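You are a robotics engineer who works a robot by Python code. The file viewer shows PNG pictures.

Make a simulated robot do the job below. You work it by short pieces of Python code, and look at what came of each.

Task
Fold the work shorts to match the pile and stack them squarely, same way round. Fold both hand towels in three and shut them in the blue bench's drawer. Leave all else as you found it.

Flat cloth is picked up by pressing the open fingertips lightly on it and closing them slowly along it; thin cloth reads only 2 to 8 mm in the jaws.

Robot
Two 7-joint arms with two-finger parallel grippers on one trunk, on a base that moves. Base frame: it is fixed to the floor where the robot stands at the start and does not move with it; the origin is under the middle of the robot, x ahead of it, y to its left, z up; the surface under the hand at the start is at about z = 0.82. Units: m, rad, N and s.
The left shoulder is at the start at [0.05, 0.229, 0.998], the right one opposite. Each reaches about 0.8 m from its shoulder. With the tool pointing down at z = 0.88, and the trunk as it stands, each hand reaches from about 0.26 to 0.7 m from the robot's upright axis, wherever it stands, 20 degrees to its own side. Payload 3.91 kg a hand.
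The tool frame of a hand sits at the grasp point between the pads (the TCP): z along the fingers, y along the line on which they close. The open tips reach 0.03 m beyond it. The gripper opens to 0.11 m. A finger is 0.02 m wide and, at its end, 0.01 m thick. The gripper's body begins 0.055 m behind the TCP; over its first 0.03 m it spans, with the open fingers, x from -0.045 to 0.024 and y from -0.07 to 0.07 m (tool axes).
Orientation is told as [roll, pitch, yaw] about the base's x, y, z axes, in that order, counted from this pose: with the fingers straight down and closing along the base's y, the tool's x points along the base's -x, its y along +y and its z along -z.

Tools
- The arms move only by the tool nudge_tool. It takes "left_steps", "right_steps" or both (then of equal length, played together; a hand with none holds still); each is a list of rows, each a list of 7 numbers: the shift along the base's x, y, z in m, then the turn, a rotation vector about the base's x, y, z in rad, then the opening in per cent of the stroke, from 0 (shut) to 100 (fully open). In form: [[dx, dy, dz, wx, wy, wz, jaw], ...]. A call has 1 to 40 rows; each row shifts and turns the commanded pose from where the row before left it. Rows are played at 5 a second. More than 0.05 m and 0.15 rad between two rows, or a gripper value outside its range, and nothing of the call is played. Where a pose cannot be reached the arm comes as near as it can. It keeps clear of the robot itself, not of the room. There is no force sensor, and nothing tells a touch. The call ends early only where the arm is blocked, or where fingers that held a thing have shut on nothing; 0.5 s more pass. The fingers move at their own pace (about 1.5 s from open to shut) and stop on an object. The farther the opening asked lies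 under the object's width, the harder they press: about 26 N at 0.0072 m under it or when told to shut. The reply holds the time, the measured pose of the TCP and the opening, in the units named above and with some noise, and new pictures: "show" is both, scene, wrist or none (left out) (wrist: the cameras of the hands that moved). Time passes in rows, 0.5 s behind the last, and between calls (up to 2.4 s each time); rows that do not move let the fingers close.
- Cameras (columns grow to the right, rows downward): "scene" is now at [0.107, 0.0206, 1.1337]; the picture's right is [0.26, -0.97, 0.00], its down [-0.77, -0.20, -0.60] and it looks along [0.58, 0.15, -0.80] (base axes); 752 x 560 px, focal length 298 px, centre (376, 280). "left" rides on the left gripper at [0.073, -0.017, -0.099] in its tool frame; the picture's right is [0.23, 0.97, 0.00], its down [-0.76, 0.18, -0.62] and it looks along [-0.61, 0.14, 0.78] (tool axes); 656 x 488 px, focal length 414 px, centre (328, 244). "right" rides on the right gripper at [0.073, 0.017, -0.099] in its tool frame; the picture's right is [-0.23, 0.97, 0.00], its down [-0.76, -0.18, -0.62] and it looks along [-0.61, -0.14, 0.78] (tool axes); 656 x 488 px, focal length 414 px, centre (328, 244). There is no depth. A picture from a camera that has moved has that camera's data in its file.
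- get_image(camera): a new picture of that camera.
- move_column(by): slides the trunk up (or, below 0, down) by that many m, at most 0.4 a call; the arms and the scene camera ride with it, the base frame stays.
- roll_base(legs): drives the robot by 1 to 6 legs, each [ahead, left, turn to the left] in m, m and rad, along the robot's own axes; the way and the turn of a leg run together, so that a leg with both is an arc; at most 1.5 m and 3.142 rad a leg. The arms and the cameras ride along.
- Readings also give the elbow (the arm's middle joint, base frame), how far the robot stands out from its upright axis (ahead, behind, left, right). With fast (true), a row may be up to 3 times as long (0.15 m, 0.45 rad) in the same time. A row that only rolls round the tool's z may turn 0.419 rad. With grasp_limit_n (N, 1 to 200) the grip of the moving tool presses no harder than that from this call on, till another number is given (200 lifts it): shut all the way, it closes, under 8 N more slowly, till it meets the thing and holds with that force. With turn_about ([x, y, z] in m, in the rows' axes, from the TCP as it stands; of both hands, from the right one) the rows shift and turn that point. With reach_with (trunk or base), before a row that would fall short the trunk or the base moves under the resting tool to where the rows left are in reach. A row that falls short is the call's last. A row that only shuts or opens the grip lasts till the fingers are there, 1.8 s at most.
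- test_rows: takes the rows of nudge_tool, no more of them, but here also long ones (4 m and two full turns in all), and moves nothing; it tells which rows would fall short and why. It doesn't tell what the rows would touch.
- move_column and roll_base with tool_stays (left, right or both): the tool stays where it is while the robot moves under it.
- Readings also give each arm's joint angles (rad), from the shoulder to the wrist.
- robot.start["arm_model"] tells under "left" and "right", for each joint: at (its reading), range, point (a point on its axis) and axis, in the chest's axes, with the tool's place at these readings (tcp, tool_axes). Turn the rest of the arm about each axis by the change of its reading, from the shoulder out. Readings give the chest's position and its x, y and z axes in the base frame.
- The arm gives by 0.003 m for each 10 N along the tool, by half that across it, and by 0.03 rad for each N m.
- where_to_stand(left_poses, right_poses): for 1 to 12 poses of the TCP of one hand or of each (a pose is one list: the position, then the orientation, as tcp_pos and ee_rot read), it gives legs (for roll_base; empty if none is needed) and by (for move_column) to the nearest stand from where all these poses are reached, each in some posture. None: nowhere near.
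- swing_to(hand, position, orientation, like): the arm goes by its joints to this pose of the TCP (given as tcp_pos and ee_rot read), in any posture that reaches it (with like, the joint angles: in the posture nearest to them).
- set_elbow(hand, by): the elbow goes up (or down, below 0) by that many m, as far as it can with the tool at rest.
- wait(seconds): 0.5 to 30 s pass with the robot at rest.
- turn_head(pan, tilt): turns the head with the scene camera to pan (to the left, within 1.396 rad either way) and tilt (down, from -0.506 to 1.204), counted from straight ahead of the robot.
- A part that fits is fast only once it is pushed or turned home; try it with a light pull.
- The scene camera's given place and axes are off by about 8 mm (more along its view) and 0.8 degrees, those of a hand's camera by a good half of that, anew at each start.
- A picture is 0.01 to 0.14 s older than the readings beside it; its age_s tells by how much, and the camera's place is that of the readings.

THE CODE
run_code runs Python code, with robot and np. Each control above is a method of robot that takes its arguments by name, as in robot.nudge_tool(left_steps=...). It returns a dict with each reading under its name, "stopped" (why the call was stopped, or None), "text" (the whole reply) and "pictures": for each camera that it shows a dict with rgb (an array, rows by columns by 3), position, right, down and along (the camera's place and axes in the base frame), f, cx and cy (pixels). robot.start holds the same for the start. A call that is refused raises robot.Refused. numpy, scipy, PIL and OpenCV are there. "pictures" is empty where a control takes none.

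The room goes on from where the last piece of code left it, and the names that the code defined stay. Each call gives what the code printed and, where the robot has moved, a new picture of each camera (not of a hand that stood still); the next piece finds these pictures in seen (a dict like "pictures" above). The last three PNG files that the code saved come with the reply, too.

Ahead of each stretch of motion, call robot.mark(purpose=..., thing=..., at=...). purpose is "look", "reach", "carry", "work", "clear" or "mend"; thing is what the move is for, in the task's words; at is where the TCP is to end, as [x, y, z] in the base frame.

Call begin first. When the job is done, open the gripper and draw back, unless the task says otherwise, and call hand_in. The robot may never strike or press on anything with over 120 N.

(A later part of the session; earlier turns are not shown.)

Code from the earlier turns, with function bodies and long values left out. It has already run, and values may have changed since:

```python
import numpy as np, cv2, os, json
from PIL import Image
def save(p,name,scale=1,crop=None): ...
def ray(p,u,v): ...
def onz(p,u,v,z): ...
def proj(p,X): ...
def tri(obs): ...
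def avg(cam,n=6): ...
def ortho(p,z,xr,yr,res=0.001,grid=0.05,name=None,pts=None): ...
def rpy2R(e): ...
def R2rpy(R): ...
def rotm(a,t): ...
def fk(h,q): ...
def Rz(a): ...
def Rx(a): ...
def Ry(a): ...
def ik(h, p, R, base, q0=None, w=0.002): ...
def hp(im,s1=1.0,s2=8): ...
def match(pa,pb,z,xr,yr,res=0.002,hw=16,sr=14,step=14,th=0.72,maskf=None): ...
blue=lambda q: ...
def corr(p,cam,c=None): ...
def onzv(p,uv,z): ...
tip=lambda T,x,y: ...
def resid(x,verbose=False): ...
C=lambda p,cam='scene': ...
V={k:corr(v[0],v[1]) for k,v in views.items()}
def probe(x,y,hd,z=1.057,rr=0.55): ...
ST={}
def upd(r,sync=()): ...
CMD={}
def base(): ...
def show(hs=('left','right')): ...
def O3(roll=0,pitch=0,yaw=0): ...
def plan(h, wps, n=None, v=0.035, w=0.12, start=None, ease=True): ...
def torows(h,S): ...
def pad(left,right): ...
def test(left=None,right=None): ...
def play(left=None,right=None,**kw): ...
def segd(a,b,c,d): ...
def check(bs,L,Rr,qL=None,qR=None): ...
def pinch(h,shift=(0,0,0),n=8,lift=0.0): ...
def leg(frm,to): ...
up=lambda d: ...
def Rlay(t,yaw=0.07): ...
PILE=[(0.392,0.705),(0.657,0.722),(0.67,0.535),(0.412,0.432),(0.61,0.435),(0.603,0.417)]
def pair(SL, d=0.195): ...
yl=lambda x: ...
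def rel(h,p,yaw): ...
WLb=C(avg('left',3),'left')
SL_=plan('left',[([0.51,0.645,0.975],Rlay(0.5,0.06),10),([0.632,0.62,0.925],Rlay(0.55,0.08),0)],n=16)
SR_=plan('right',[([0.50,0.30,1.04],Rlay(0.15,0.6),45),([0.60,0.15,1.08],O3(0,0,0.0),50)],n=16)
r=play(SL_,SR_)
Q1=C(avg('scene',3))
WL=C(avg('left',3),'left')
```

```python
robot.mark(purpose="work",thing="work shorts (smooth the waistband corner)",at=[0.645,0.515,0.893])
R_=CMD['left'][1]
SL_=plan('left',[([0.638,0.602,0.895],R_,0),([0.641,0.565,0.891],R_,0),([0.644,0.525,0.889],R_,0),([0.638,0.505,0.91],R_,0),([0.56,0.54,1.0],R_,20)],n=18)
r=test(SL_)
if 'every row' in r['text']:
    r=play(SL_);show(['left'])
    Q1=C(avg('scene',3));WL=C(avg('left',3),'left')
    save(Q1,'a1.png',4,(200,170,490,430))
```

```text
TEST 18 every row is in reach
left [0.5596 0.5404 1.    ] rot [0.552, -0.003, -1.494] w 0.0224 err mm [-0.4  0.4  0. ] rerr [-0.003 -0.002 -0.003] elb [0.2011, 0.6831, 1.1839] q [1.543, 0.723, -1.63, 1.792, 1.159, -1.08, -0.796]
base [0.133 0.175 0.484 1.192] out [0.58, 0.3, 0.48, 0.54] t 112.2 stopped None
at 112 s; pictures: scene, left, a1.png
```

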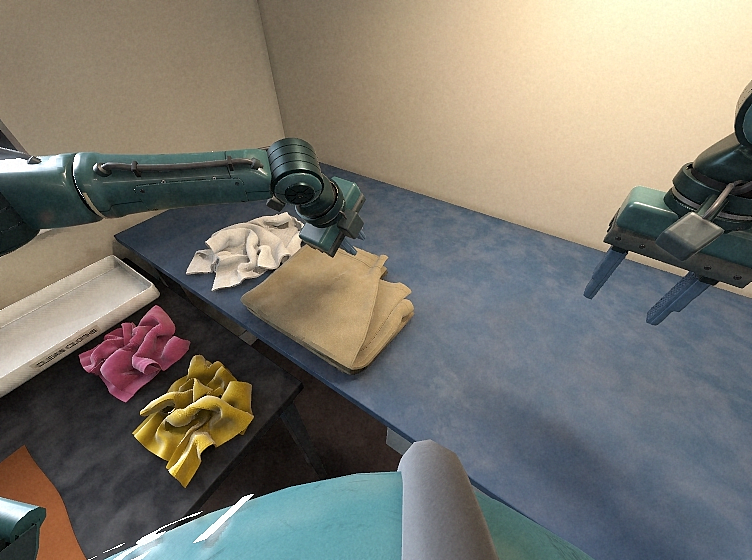

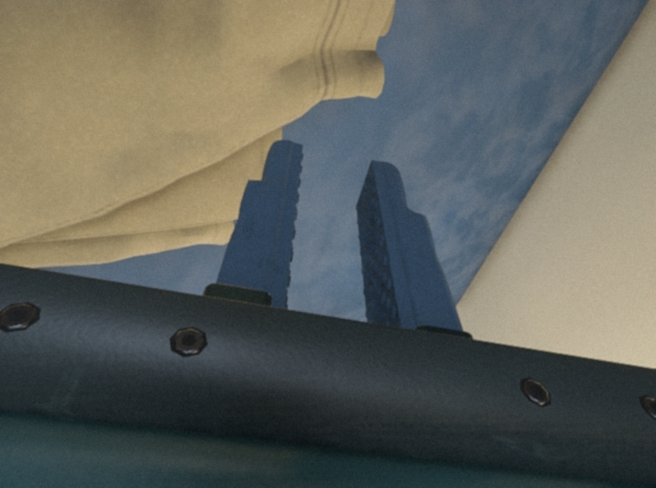

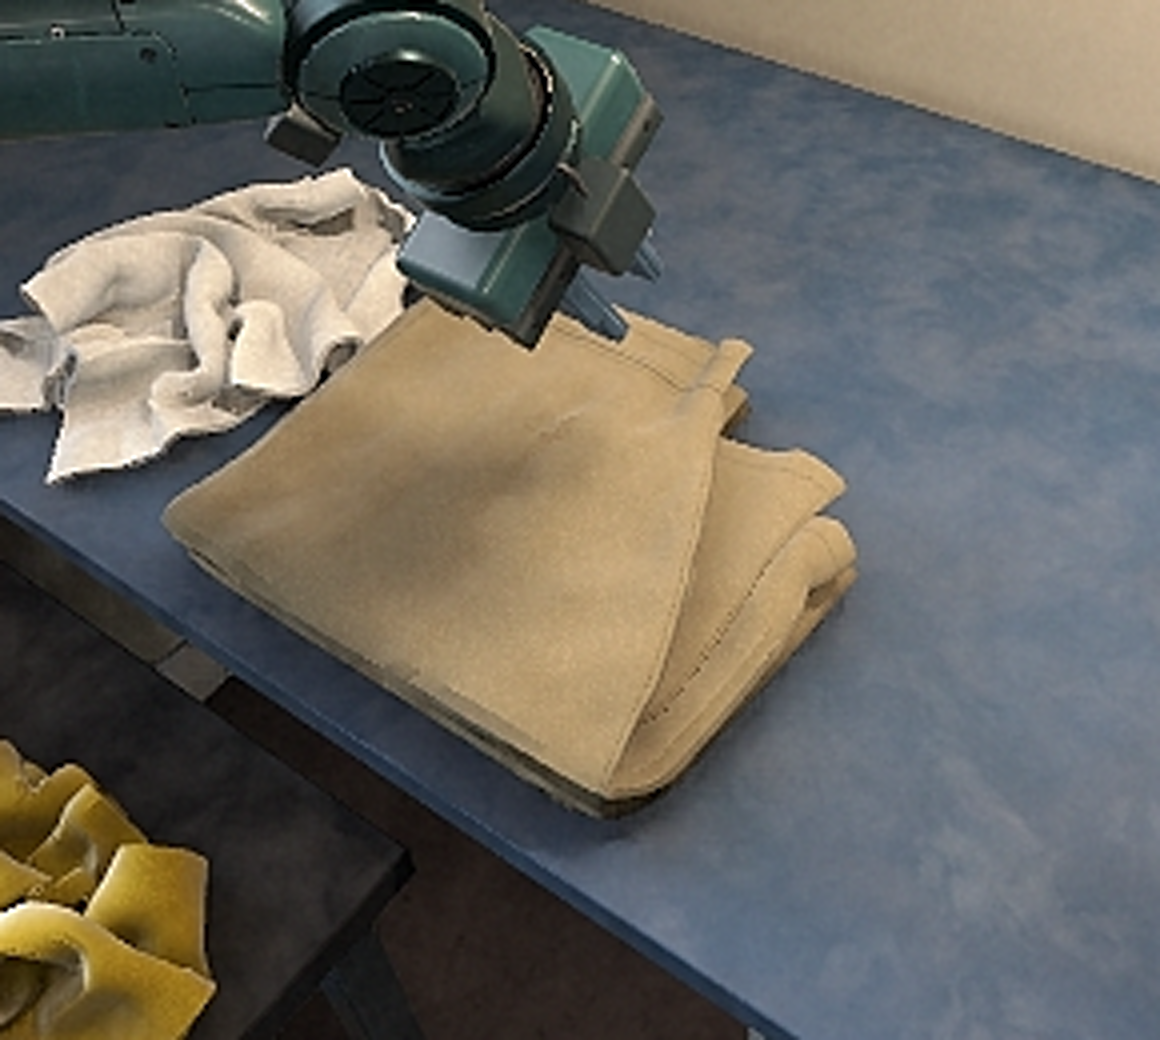

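```python
ortho(V['P2'],0.752,(-1.3,0.5),(0.3,1.4),res=0.0016,grid=0.1,name='a1.png')
ortho(Q1,0.752,(-0.3,0.6),(0.3,1.4),res=0.0016,grid=0.1,name='a2.png')
print(onz(V['P3'],295,336,0.847),[np.round(onz(V['P3'],u,v,0.847),3) for u,v in ((390,385),(400,228))])
```

```text
[ 0.49533261 -0.3670125   0.847     ] [array([ 0.241, -0.384,  0.847]), array([ 0.548, -0.952,  0.847])]
at 112 s; pictures: a1.png, a2.png
```

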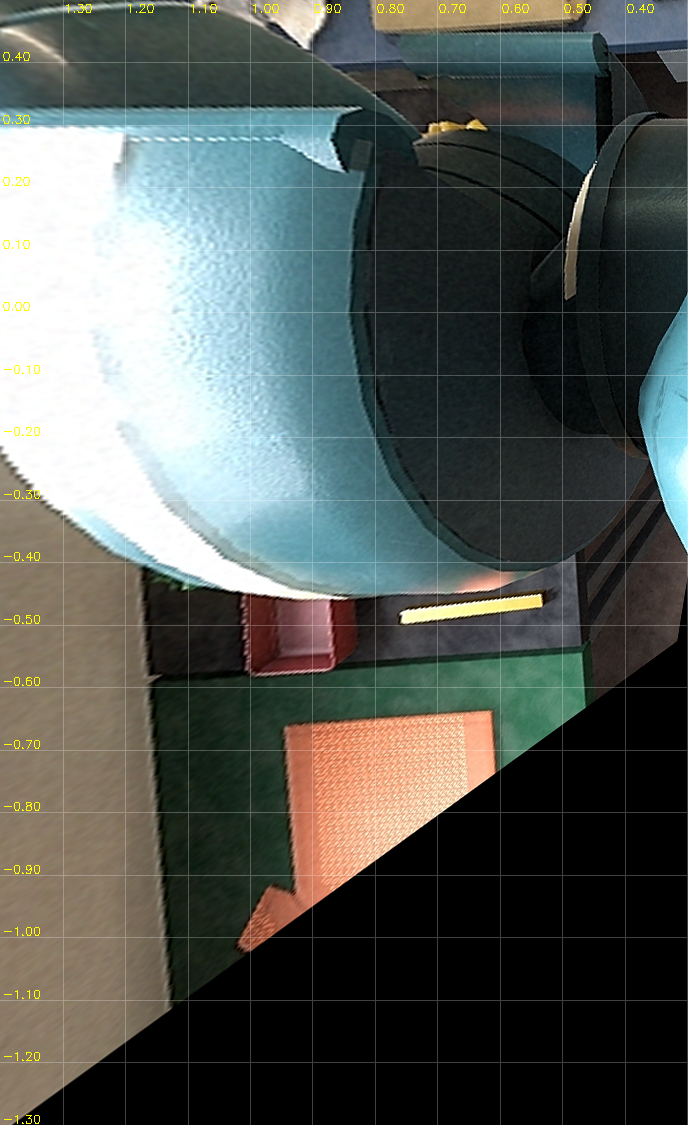

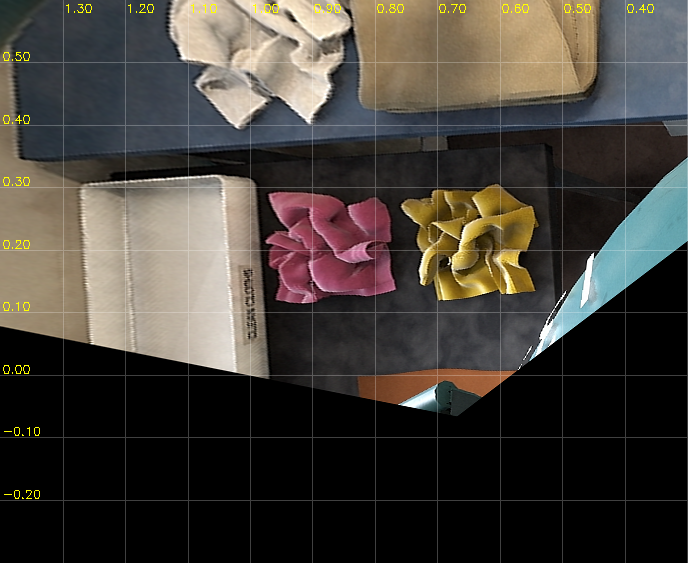

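```python
robot.mark(purpose="reach",thing="hand towels",at=[-0.25,0.58,1.0])
w1=(0.03,0.08,0.75);w2=(-0.12,0.05,1.75)
r=robot.roll_base(legs=[leg(ST['robot x, y, heading'],w1),leg(w1,w2)]);upd(r,('left','right'));show()
r=robot.turn_head(pan=1.15,tilt=0.7);upd(r)
T1=C(avg('scene',3));save(T1,'a1.png',2)
```

```text
left [-0.339   0.5691  0.9994] rot [0.55, -0.002, -0.228] w 0.0224 err mm [0. 0. 0.] rerr [0. 0. 0.] elb [-0.583, 0.27, 1.1838] q [1.543, 0.721, -1.63, 1.791, 1.159, -1.08, -0.794]
right [0.0449 0.4899 1.0798] rot [0.0, 0.0, 1.266] w 0.0554 err mm [0. 0. 0.] rerr [0. 0. 0.] elb [0.312, 0.3659, 1.2068] q [1.637, 1.002, -1.388, 2.011, -1.435, 1.772, -1.634]
base [-0.119  0.052  1.747  1.192] out [0.58, 0.3, 0.48, 0.54] t 116.4 stopped None
at 118 s; pictures: scene, right, left, a1.png
```

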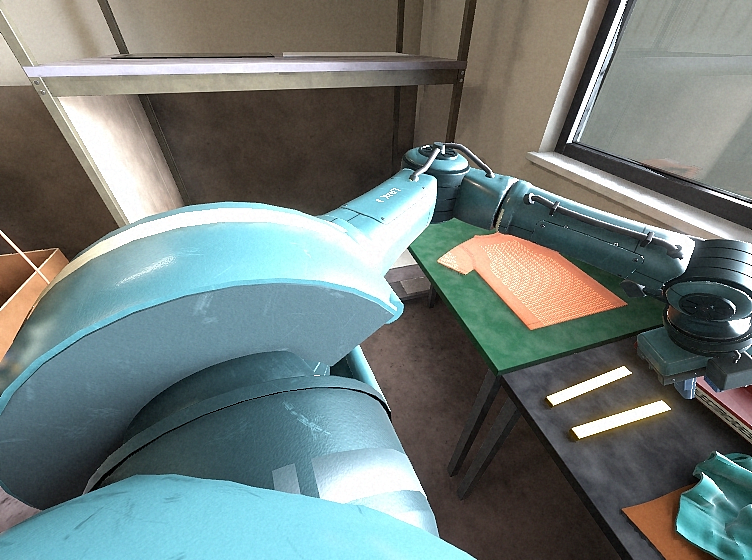

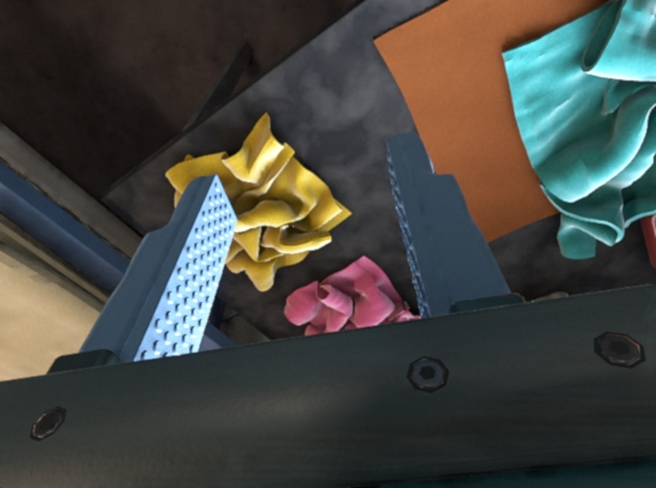

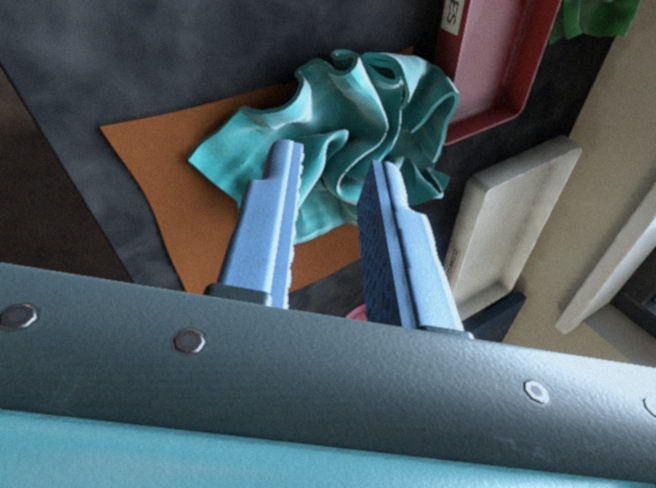

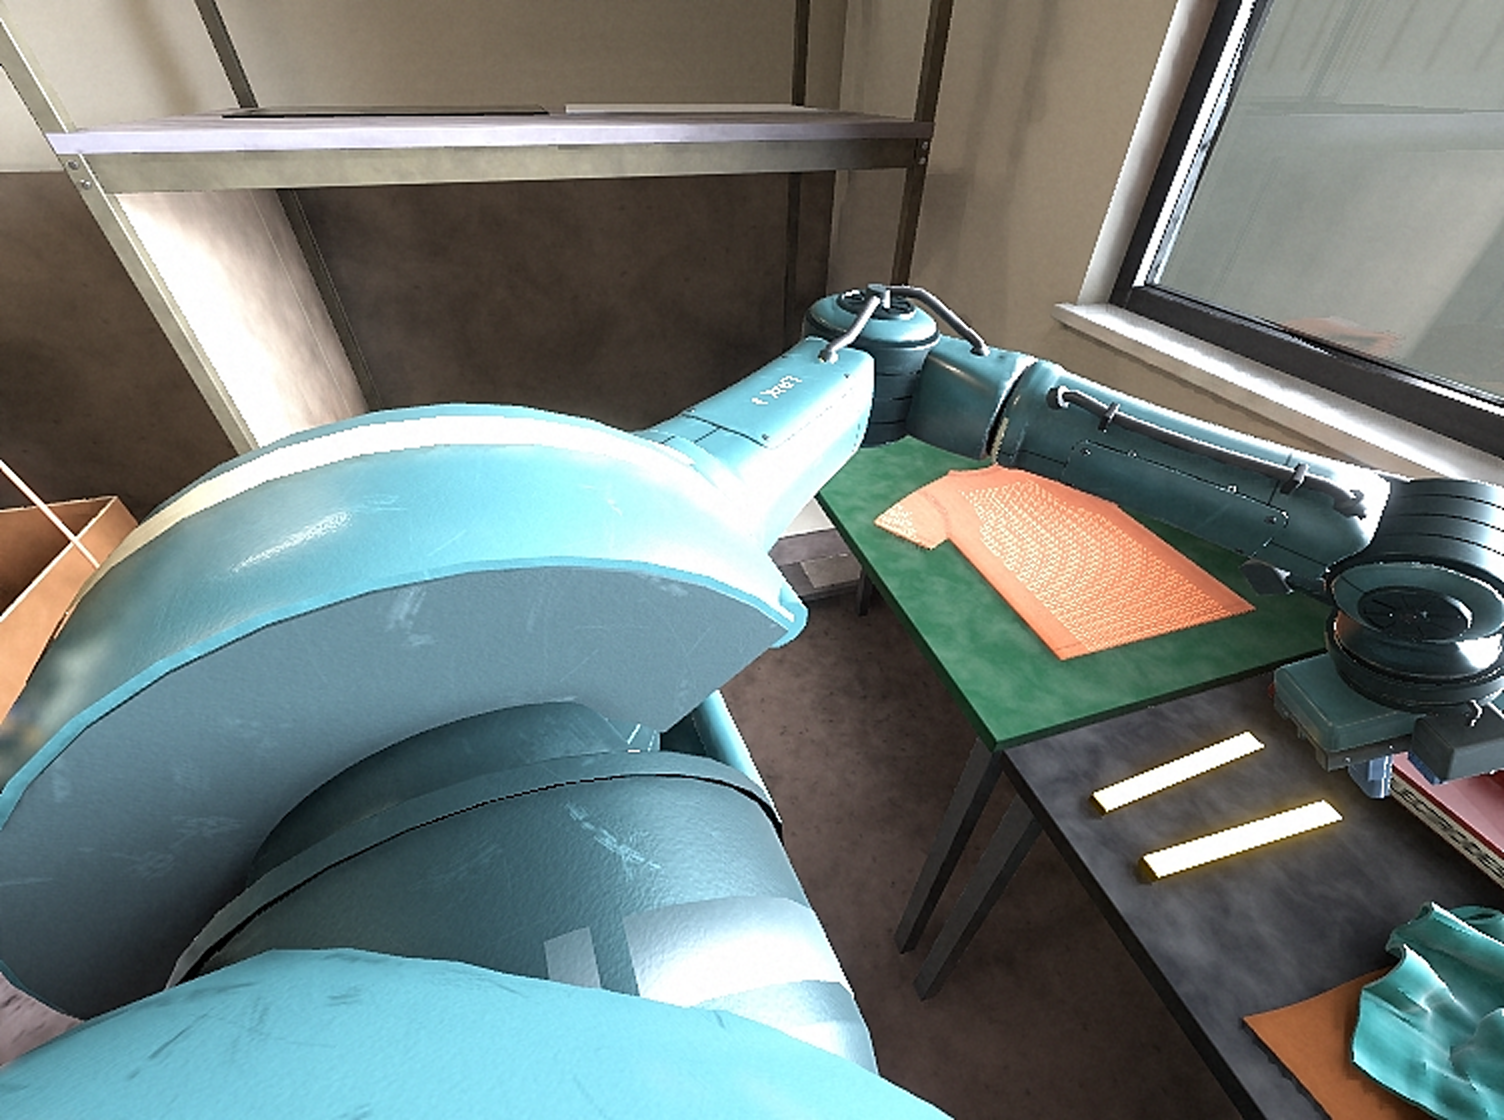

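```python
robot.mark(purpose="look",thing="hand towels",at=[-0.339,0.569,1.0])
r=robot.turn_head(pan=-0.1,tilt=0.7);upd(r)
T2=C(avg('scene',3));save(T2,'a1.png',2)
save(T1,'a2.png',4,(80,20,480,110))
```

```text
at 120 s; pictures: scene, a1.png, a2.png
```

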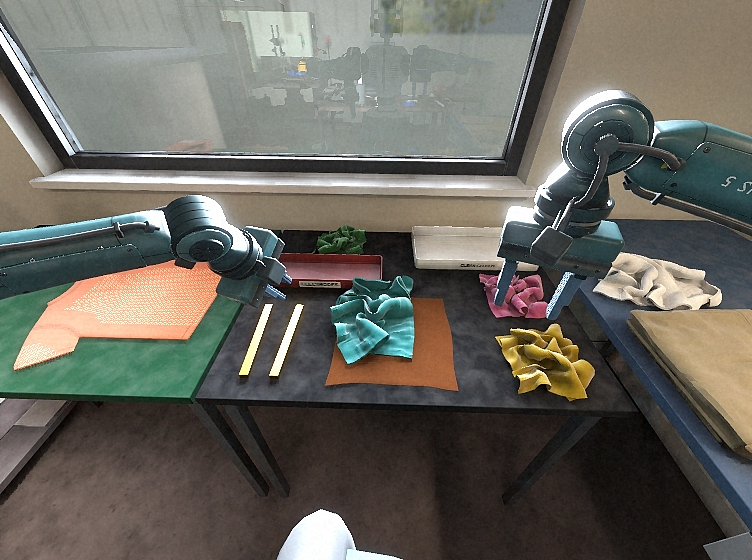

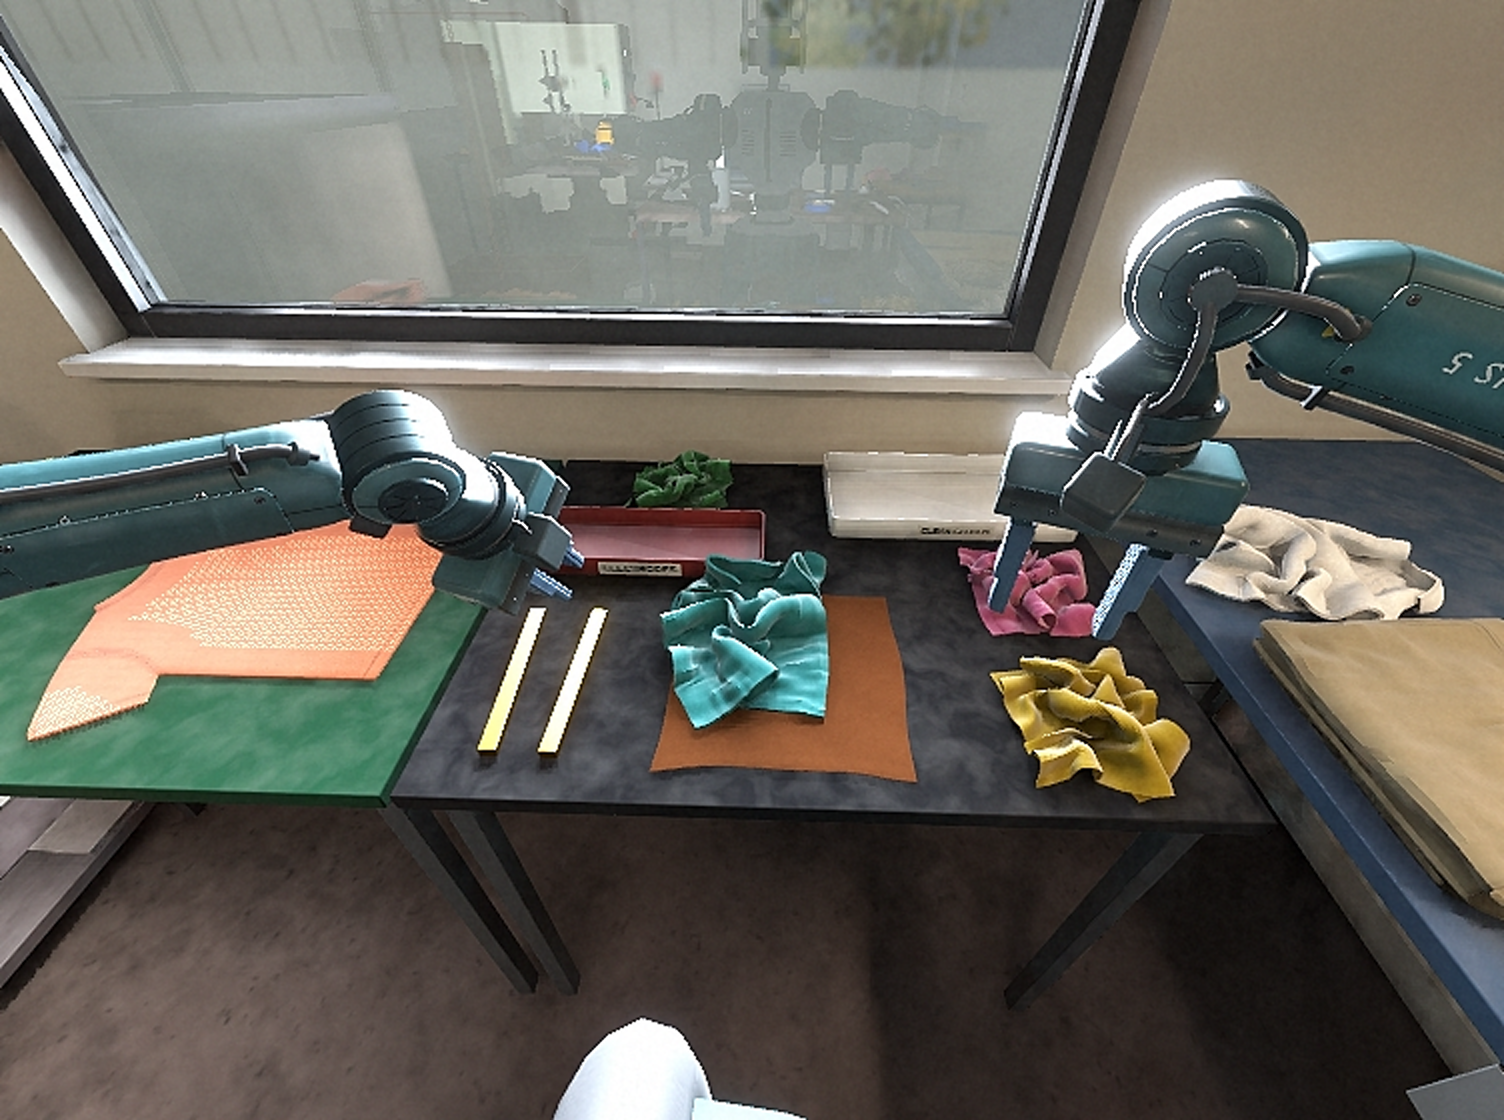

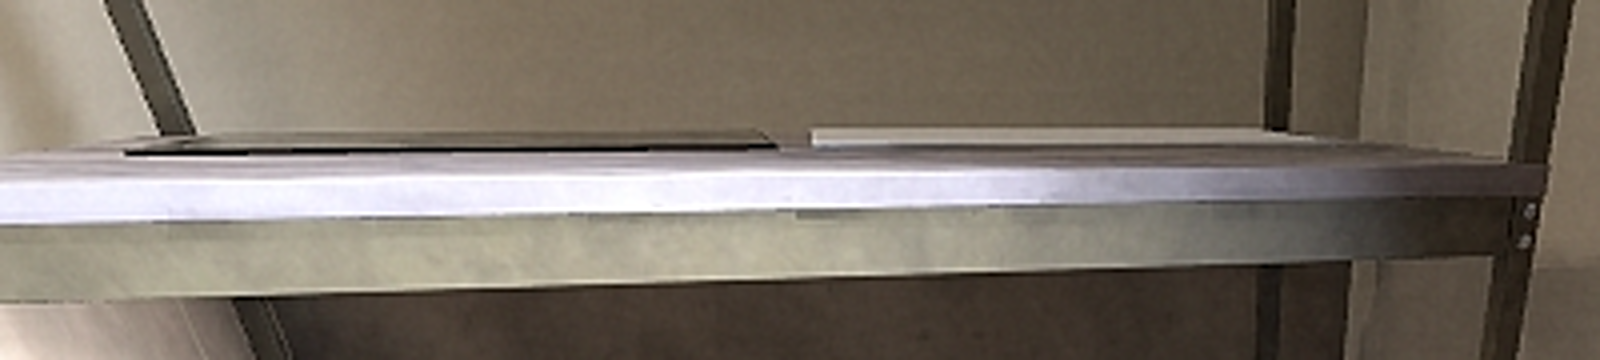

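```python
robot.mark(purpose="look",thing="hand towels",at=[-0.75,-0.1,1.08])
r=robot.roll_base(legs=[leg(ST['robot x, y, heading'],(-0.25,0.04,3.25))]);upd(r,('left','right'))
r=robot.move_column(by=0.085);upd(r,('left','right'));show()
r=robot.turn_head(pan=-0.1,tilt=0.35);upd(r)
T3=C(avg('scene',3));save(T3,'a1.png',2)
r=robot.turn_head(pan=0.95,tilt=0.45);upd(r)
T4=C(avg('scene',3));save(T4,'a2.png',2)
```

```text
left [-0.7826 -0.1355  1.0839] rot [0.55, -0.002, 1.26] w 0.0224 err mm [0. 0. 0.] rerr [0. 0. 0.] elb [-0.504, -0.4029, 1.269] q [1.555, 0.719, -1.639, 1.791, 1.168, -1.077, -0.794]
right [-0.6713  0.2407  1.1637] rot [0.0, 0.0, 2.754] w 0.0554 err mm [0. 0. 0.] rerr [0. 0. 0.] elb [-0.5259, 0.4968, 1.293] q [1.655, 1.002, -1.401, 2.011, -1.426, 1.768, -1.634]
base [-0.249  0.041 -3.045  1.274] out [0.58, 0.3, 0.48, 0.54] t 125.6 stopped None
at 129 s; pictures: scene, right, left, a1.png, a2.png
```

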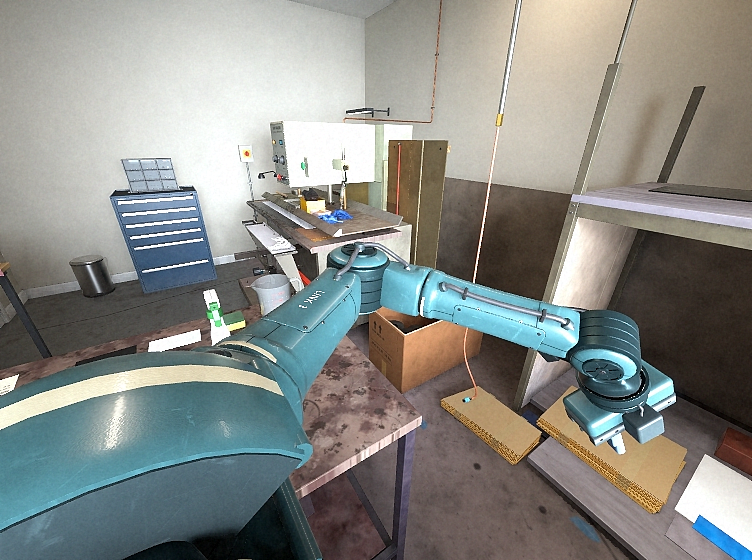

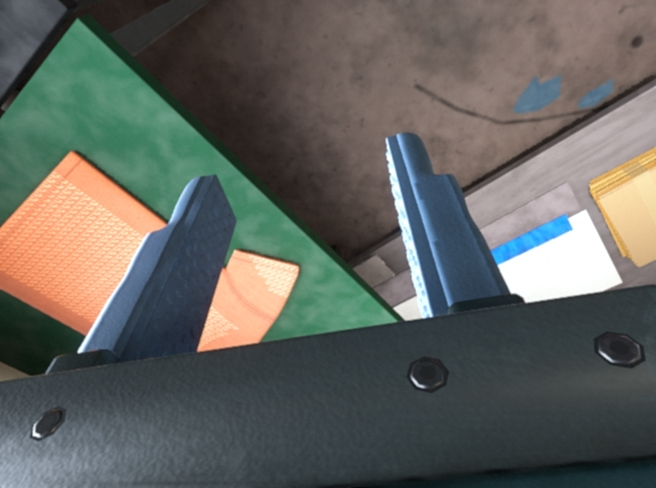

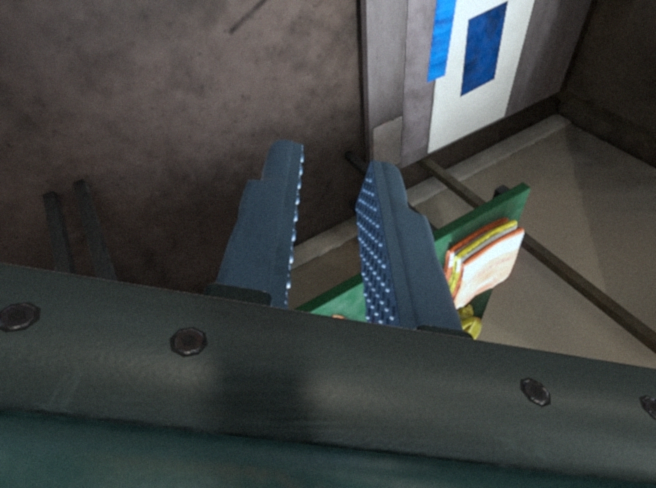

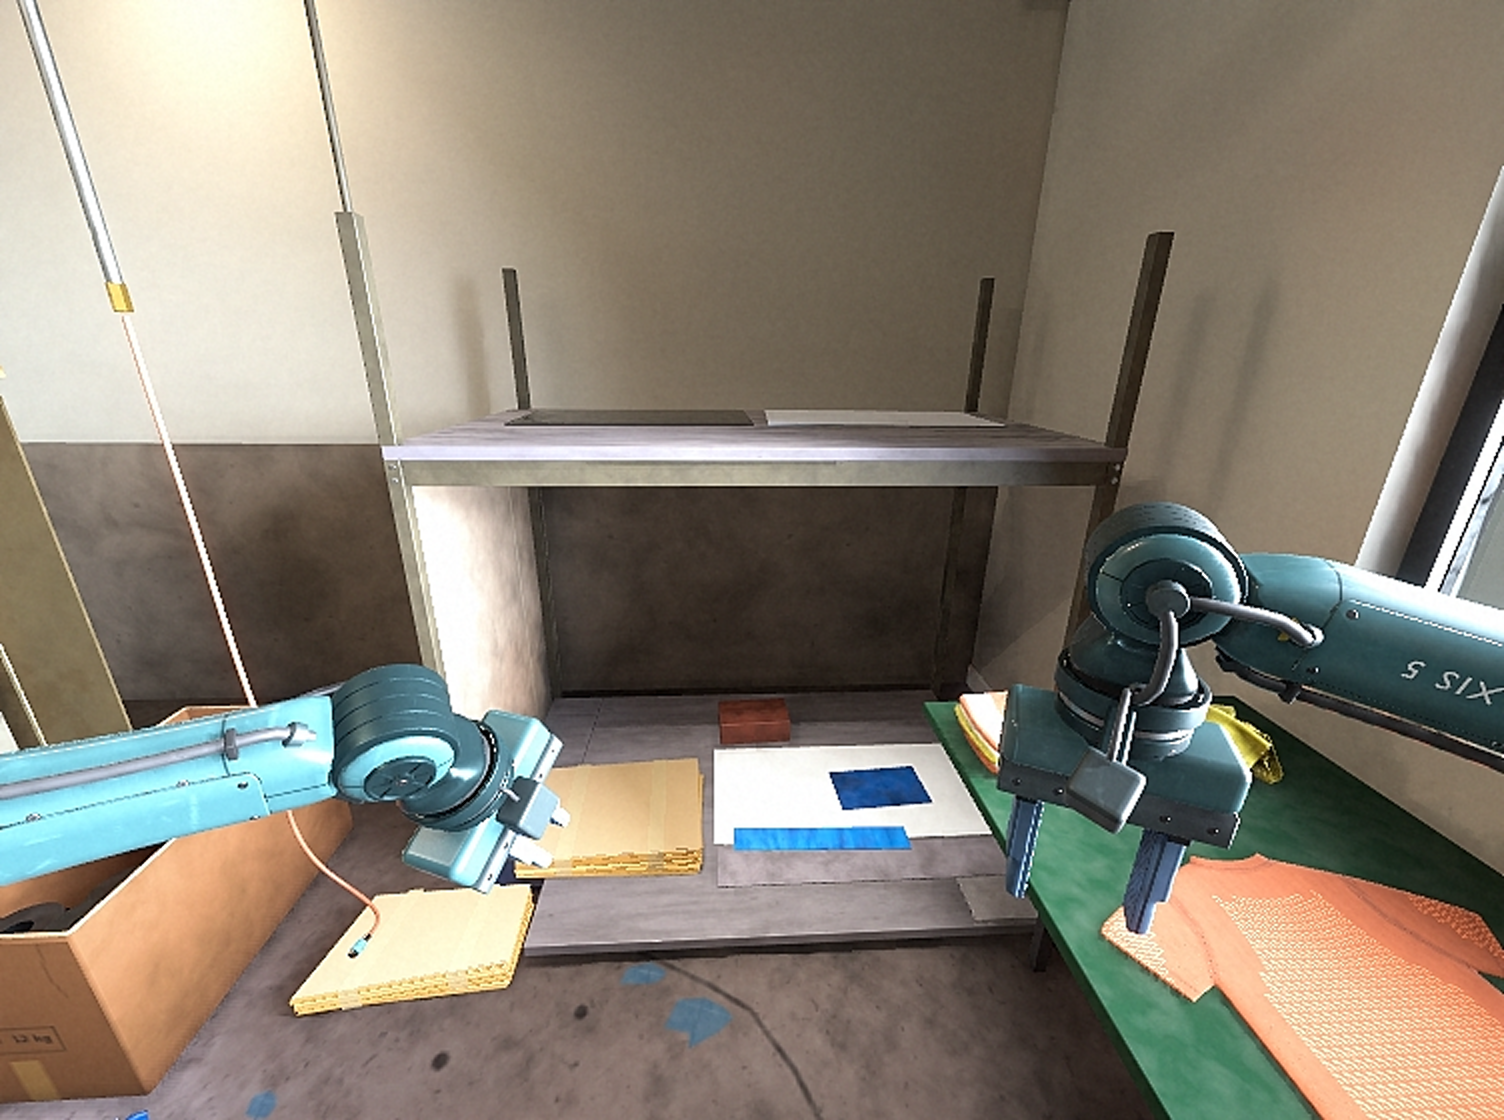

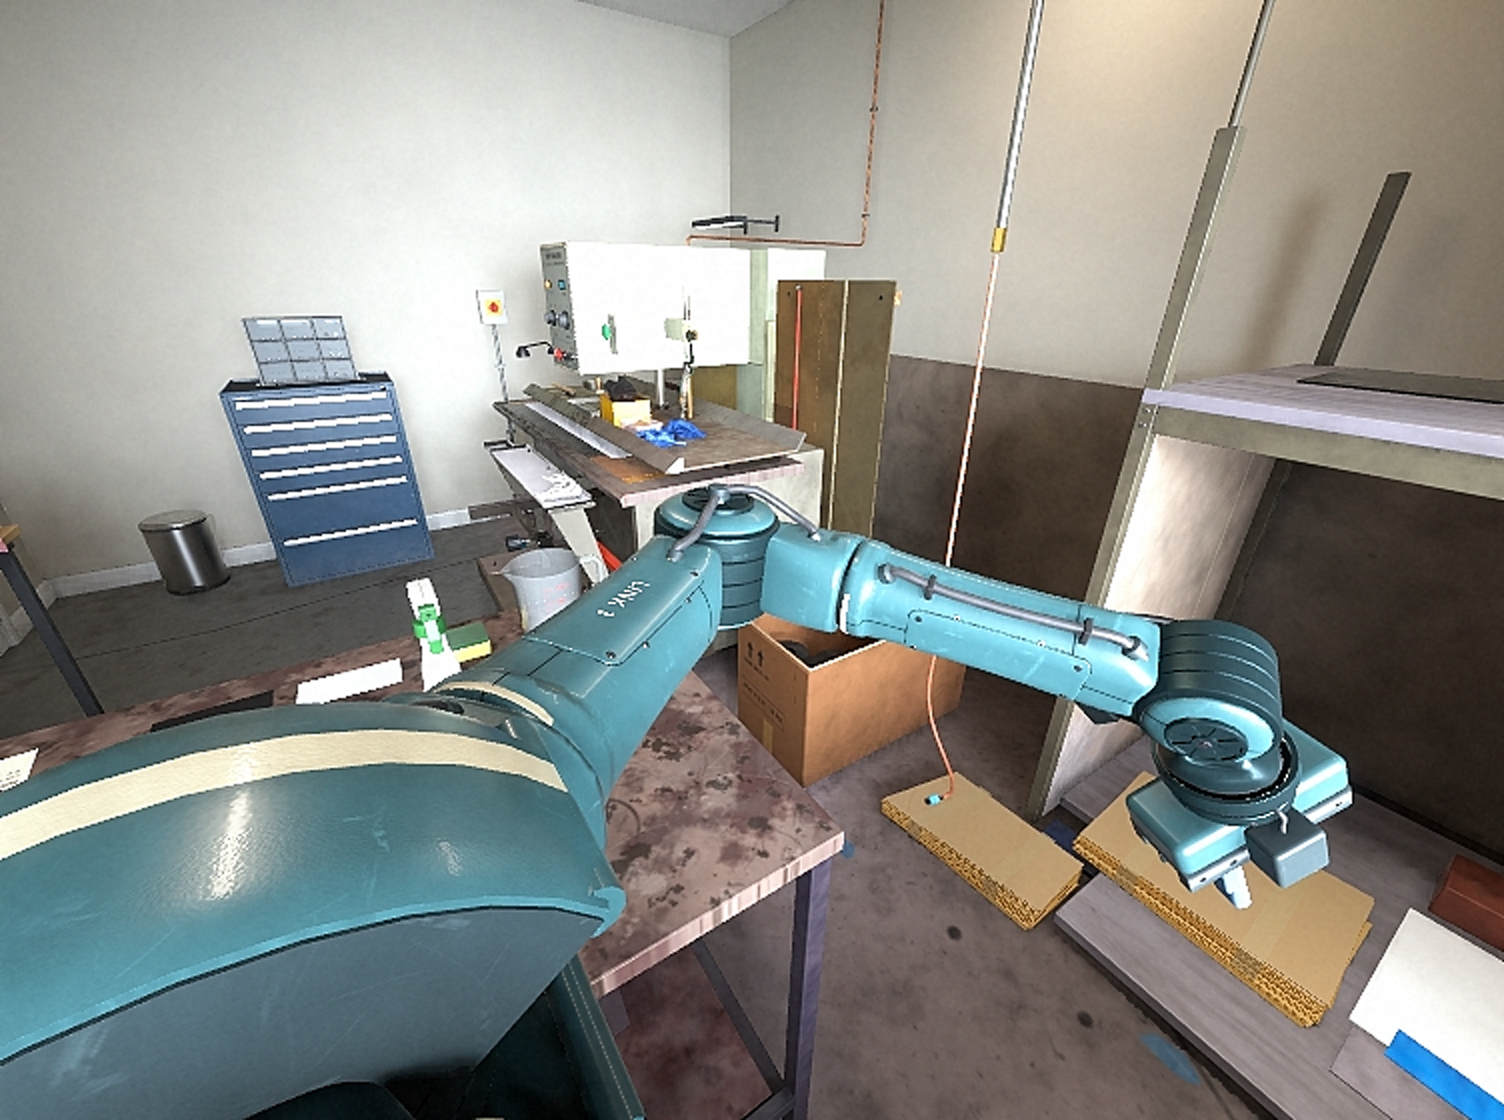

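```python
r=robot.turn_head(pan=-0.6,tilt=0.55);upd(r)
T5=C(avg('scene',5));save(T5,'a1.png',2)
save(T2,'a2.png',5,(300,215,620,415))
a=cv2.resize(T2['rgb'][245:320,585:730],None,fx=7,fy=7,interpolation=cv2.INTER_CUBIC)
b=cv2.resize(Q1['rgb'][205:300,175:320],None,fx=7,fy=7,interpolation=cv2.INTER_CUBIC)
Image.fromarray(np.vstack([a,b])).save('a3.png')
```

```text
at 131 s; pictures: scene, a1.png, a2.png, a3.png
```

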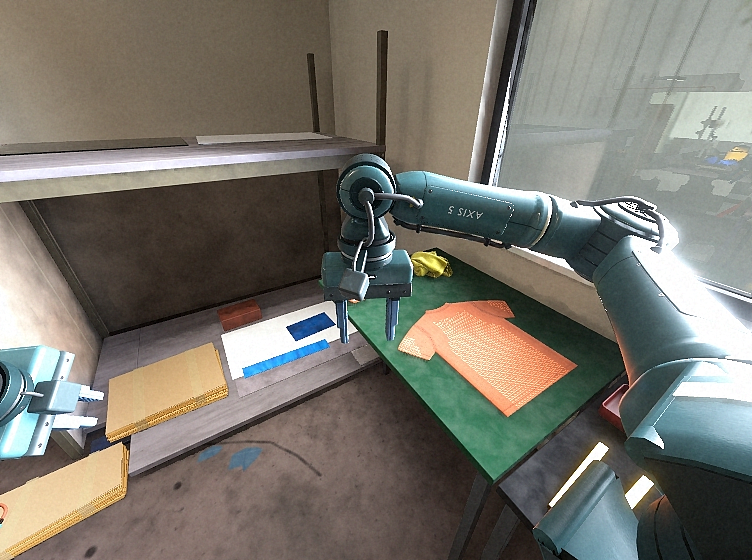

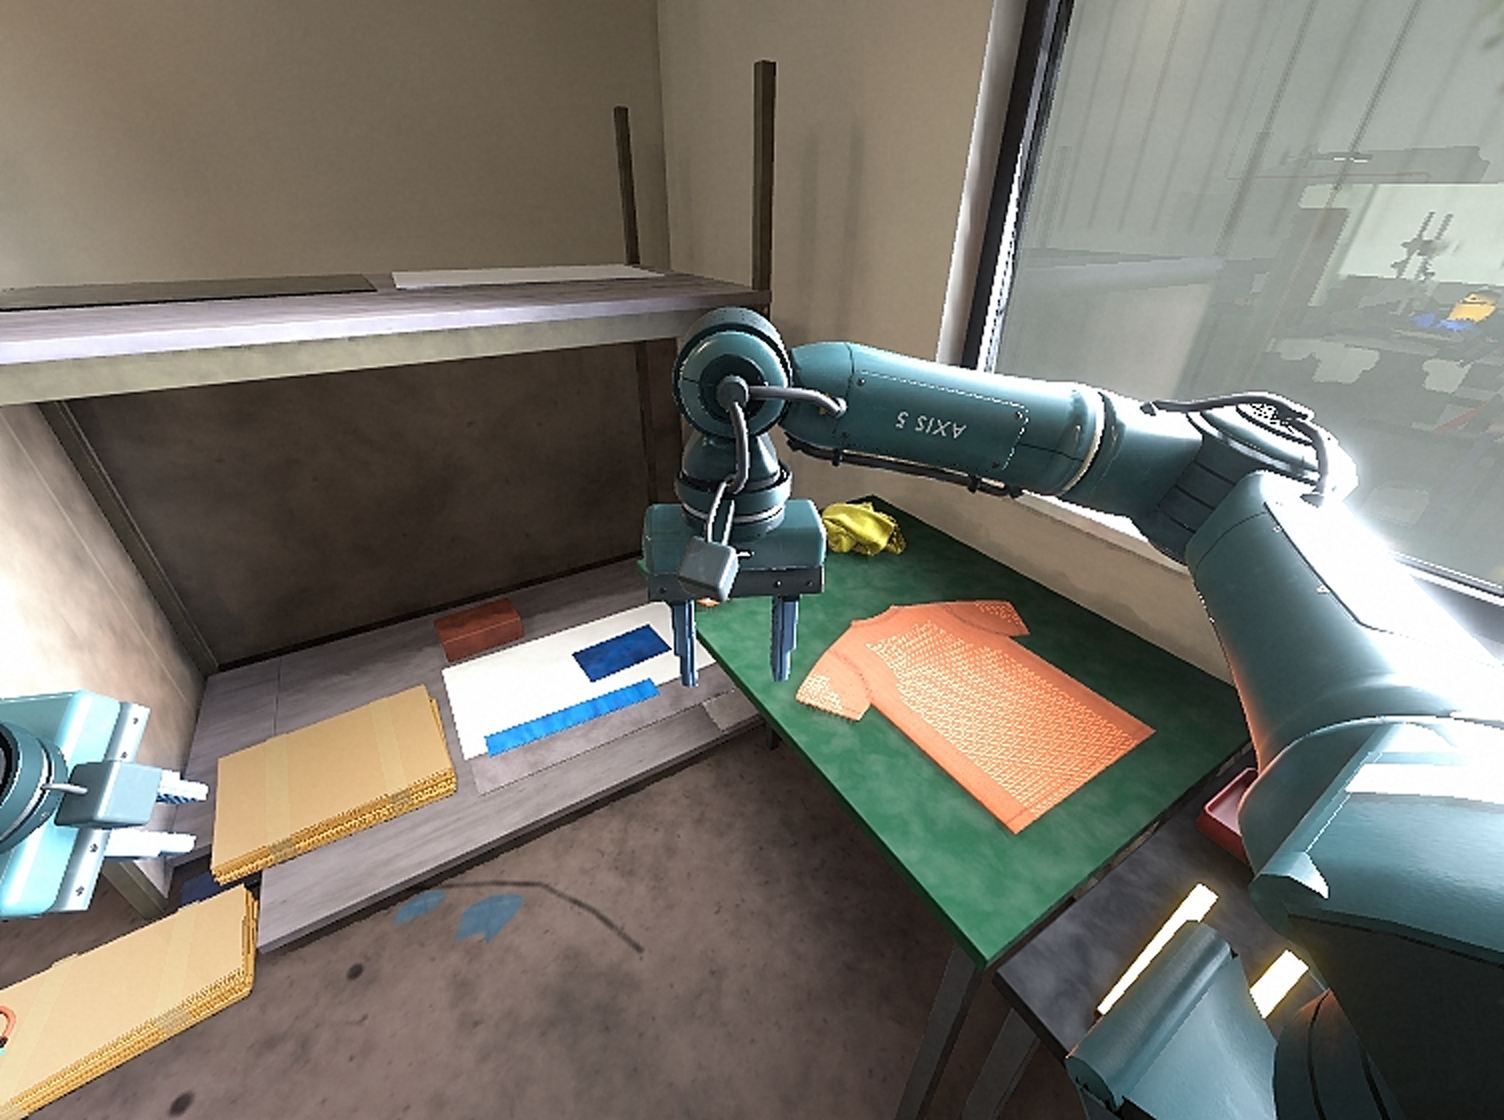

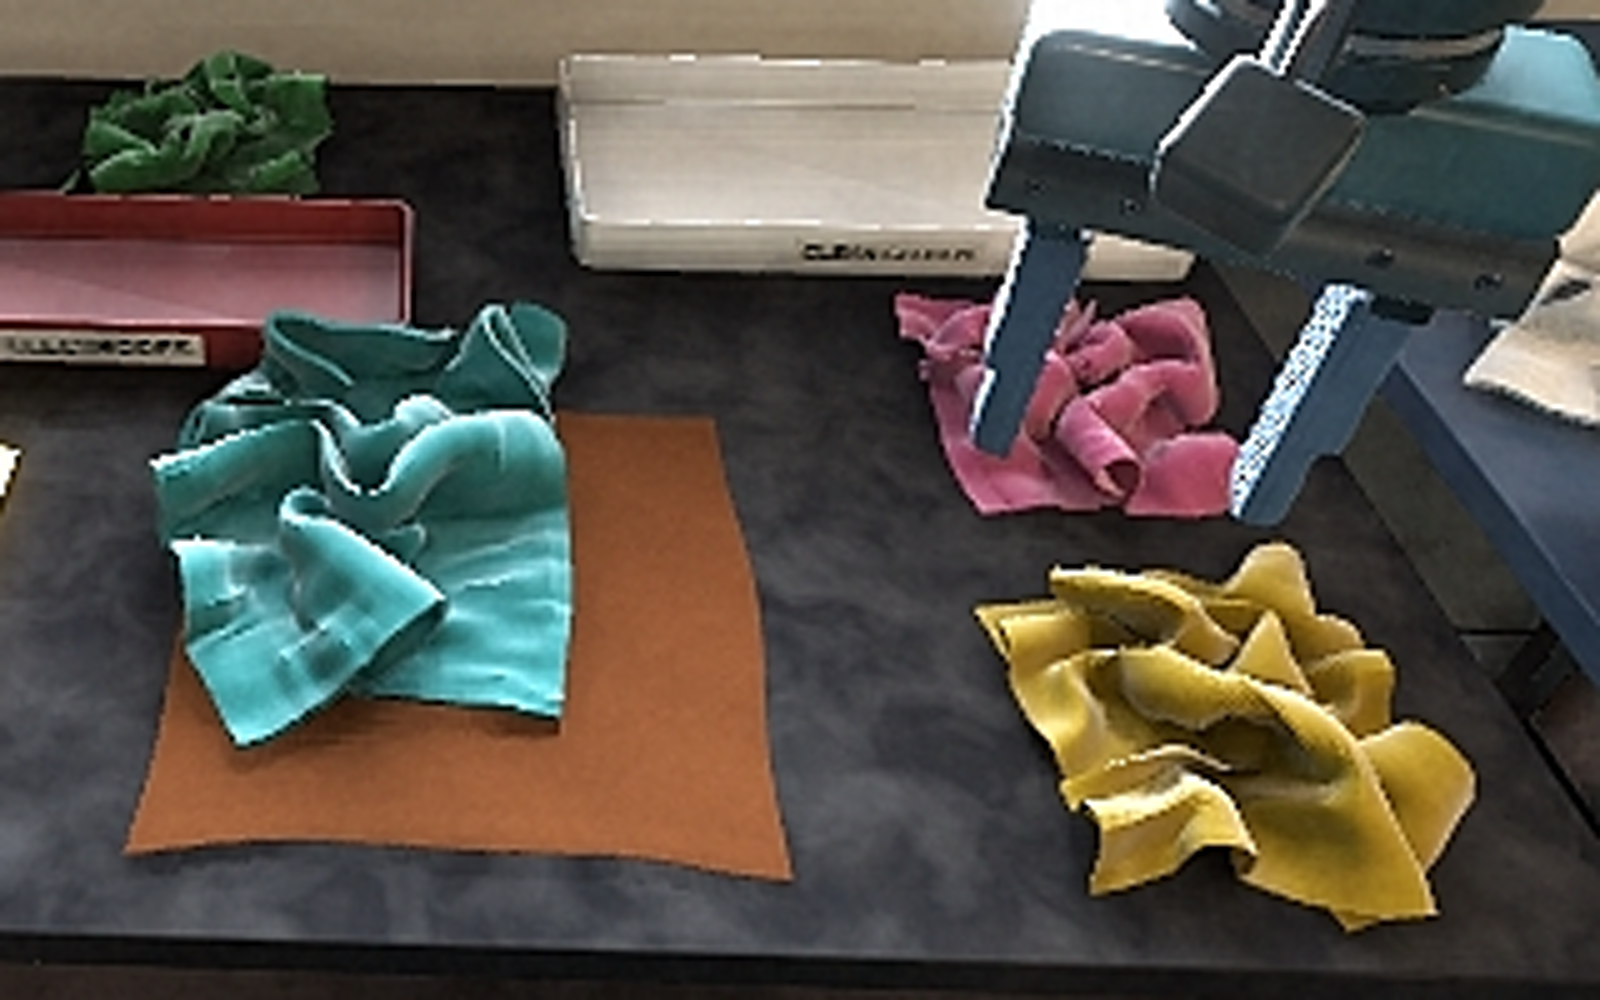

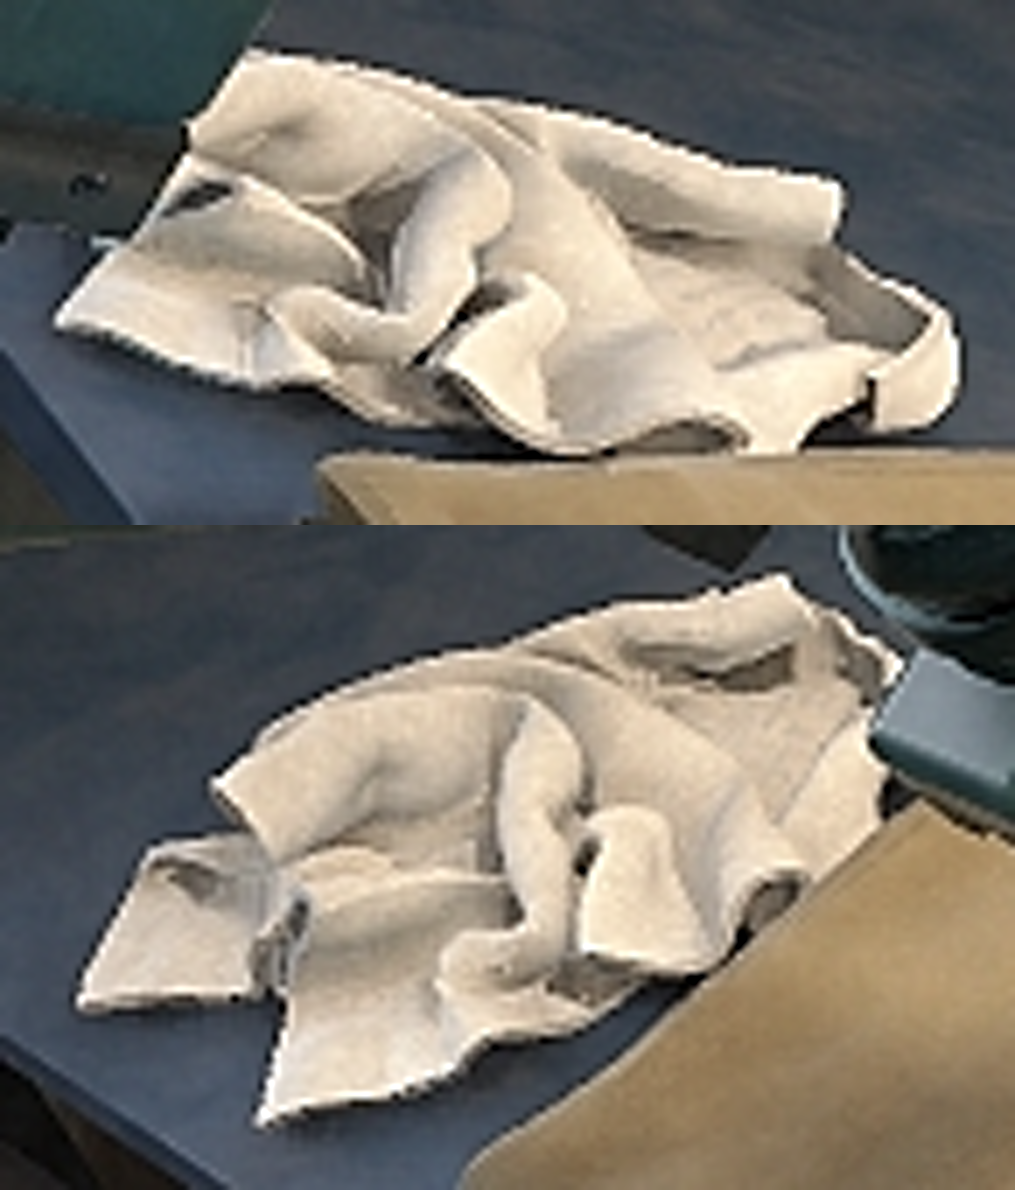

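```python
WLc=C(avg('left',5),'left')
a=cv2.resize(T5['rgb'][240:290,400:465],None,fx=10,fy=10,interpolation=cv2.INTER_CUBIC)
b=cv2.resize(WLc['rgb'][205:345,410:592],None,fx=500/140,fy=500/140,interpolation=cv2.INTER_CUBIC)
Image.fromarray(np.hstack([a,b[:500]])).save('a1.png')
a=ortho(T2,0.775,(-0.35,0.1),(0.45,0.95),res=0.0006,name='a2.png')
a=ortho(Q1,0.835,(0.3,0.8),(0.65,1.1),res=0.0006);b=ortho(V['P2'],0.835,(0.3,0.8),(0.65,1.1),res=0.0006)
Image.fromarray(np.hstack([a,b])).save('a3.png')
print('cart corner',onz(T4,422,419,0.847),onz(T4,300,497,0.847))
```

```text
cart corner [-0.6842796  -0.43674457  0.847     ] [-0.3823193  -0.40873521  0.847     ]
at 131 s; pictures: a1.png, a2.png, a3.png
```

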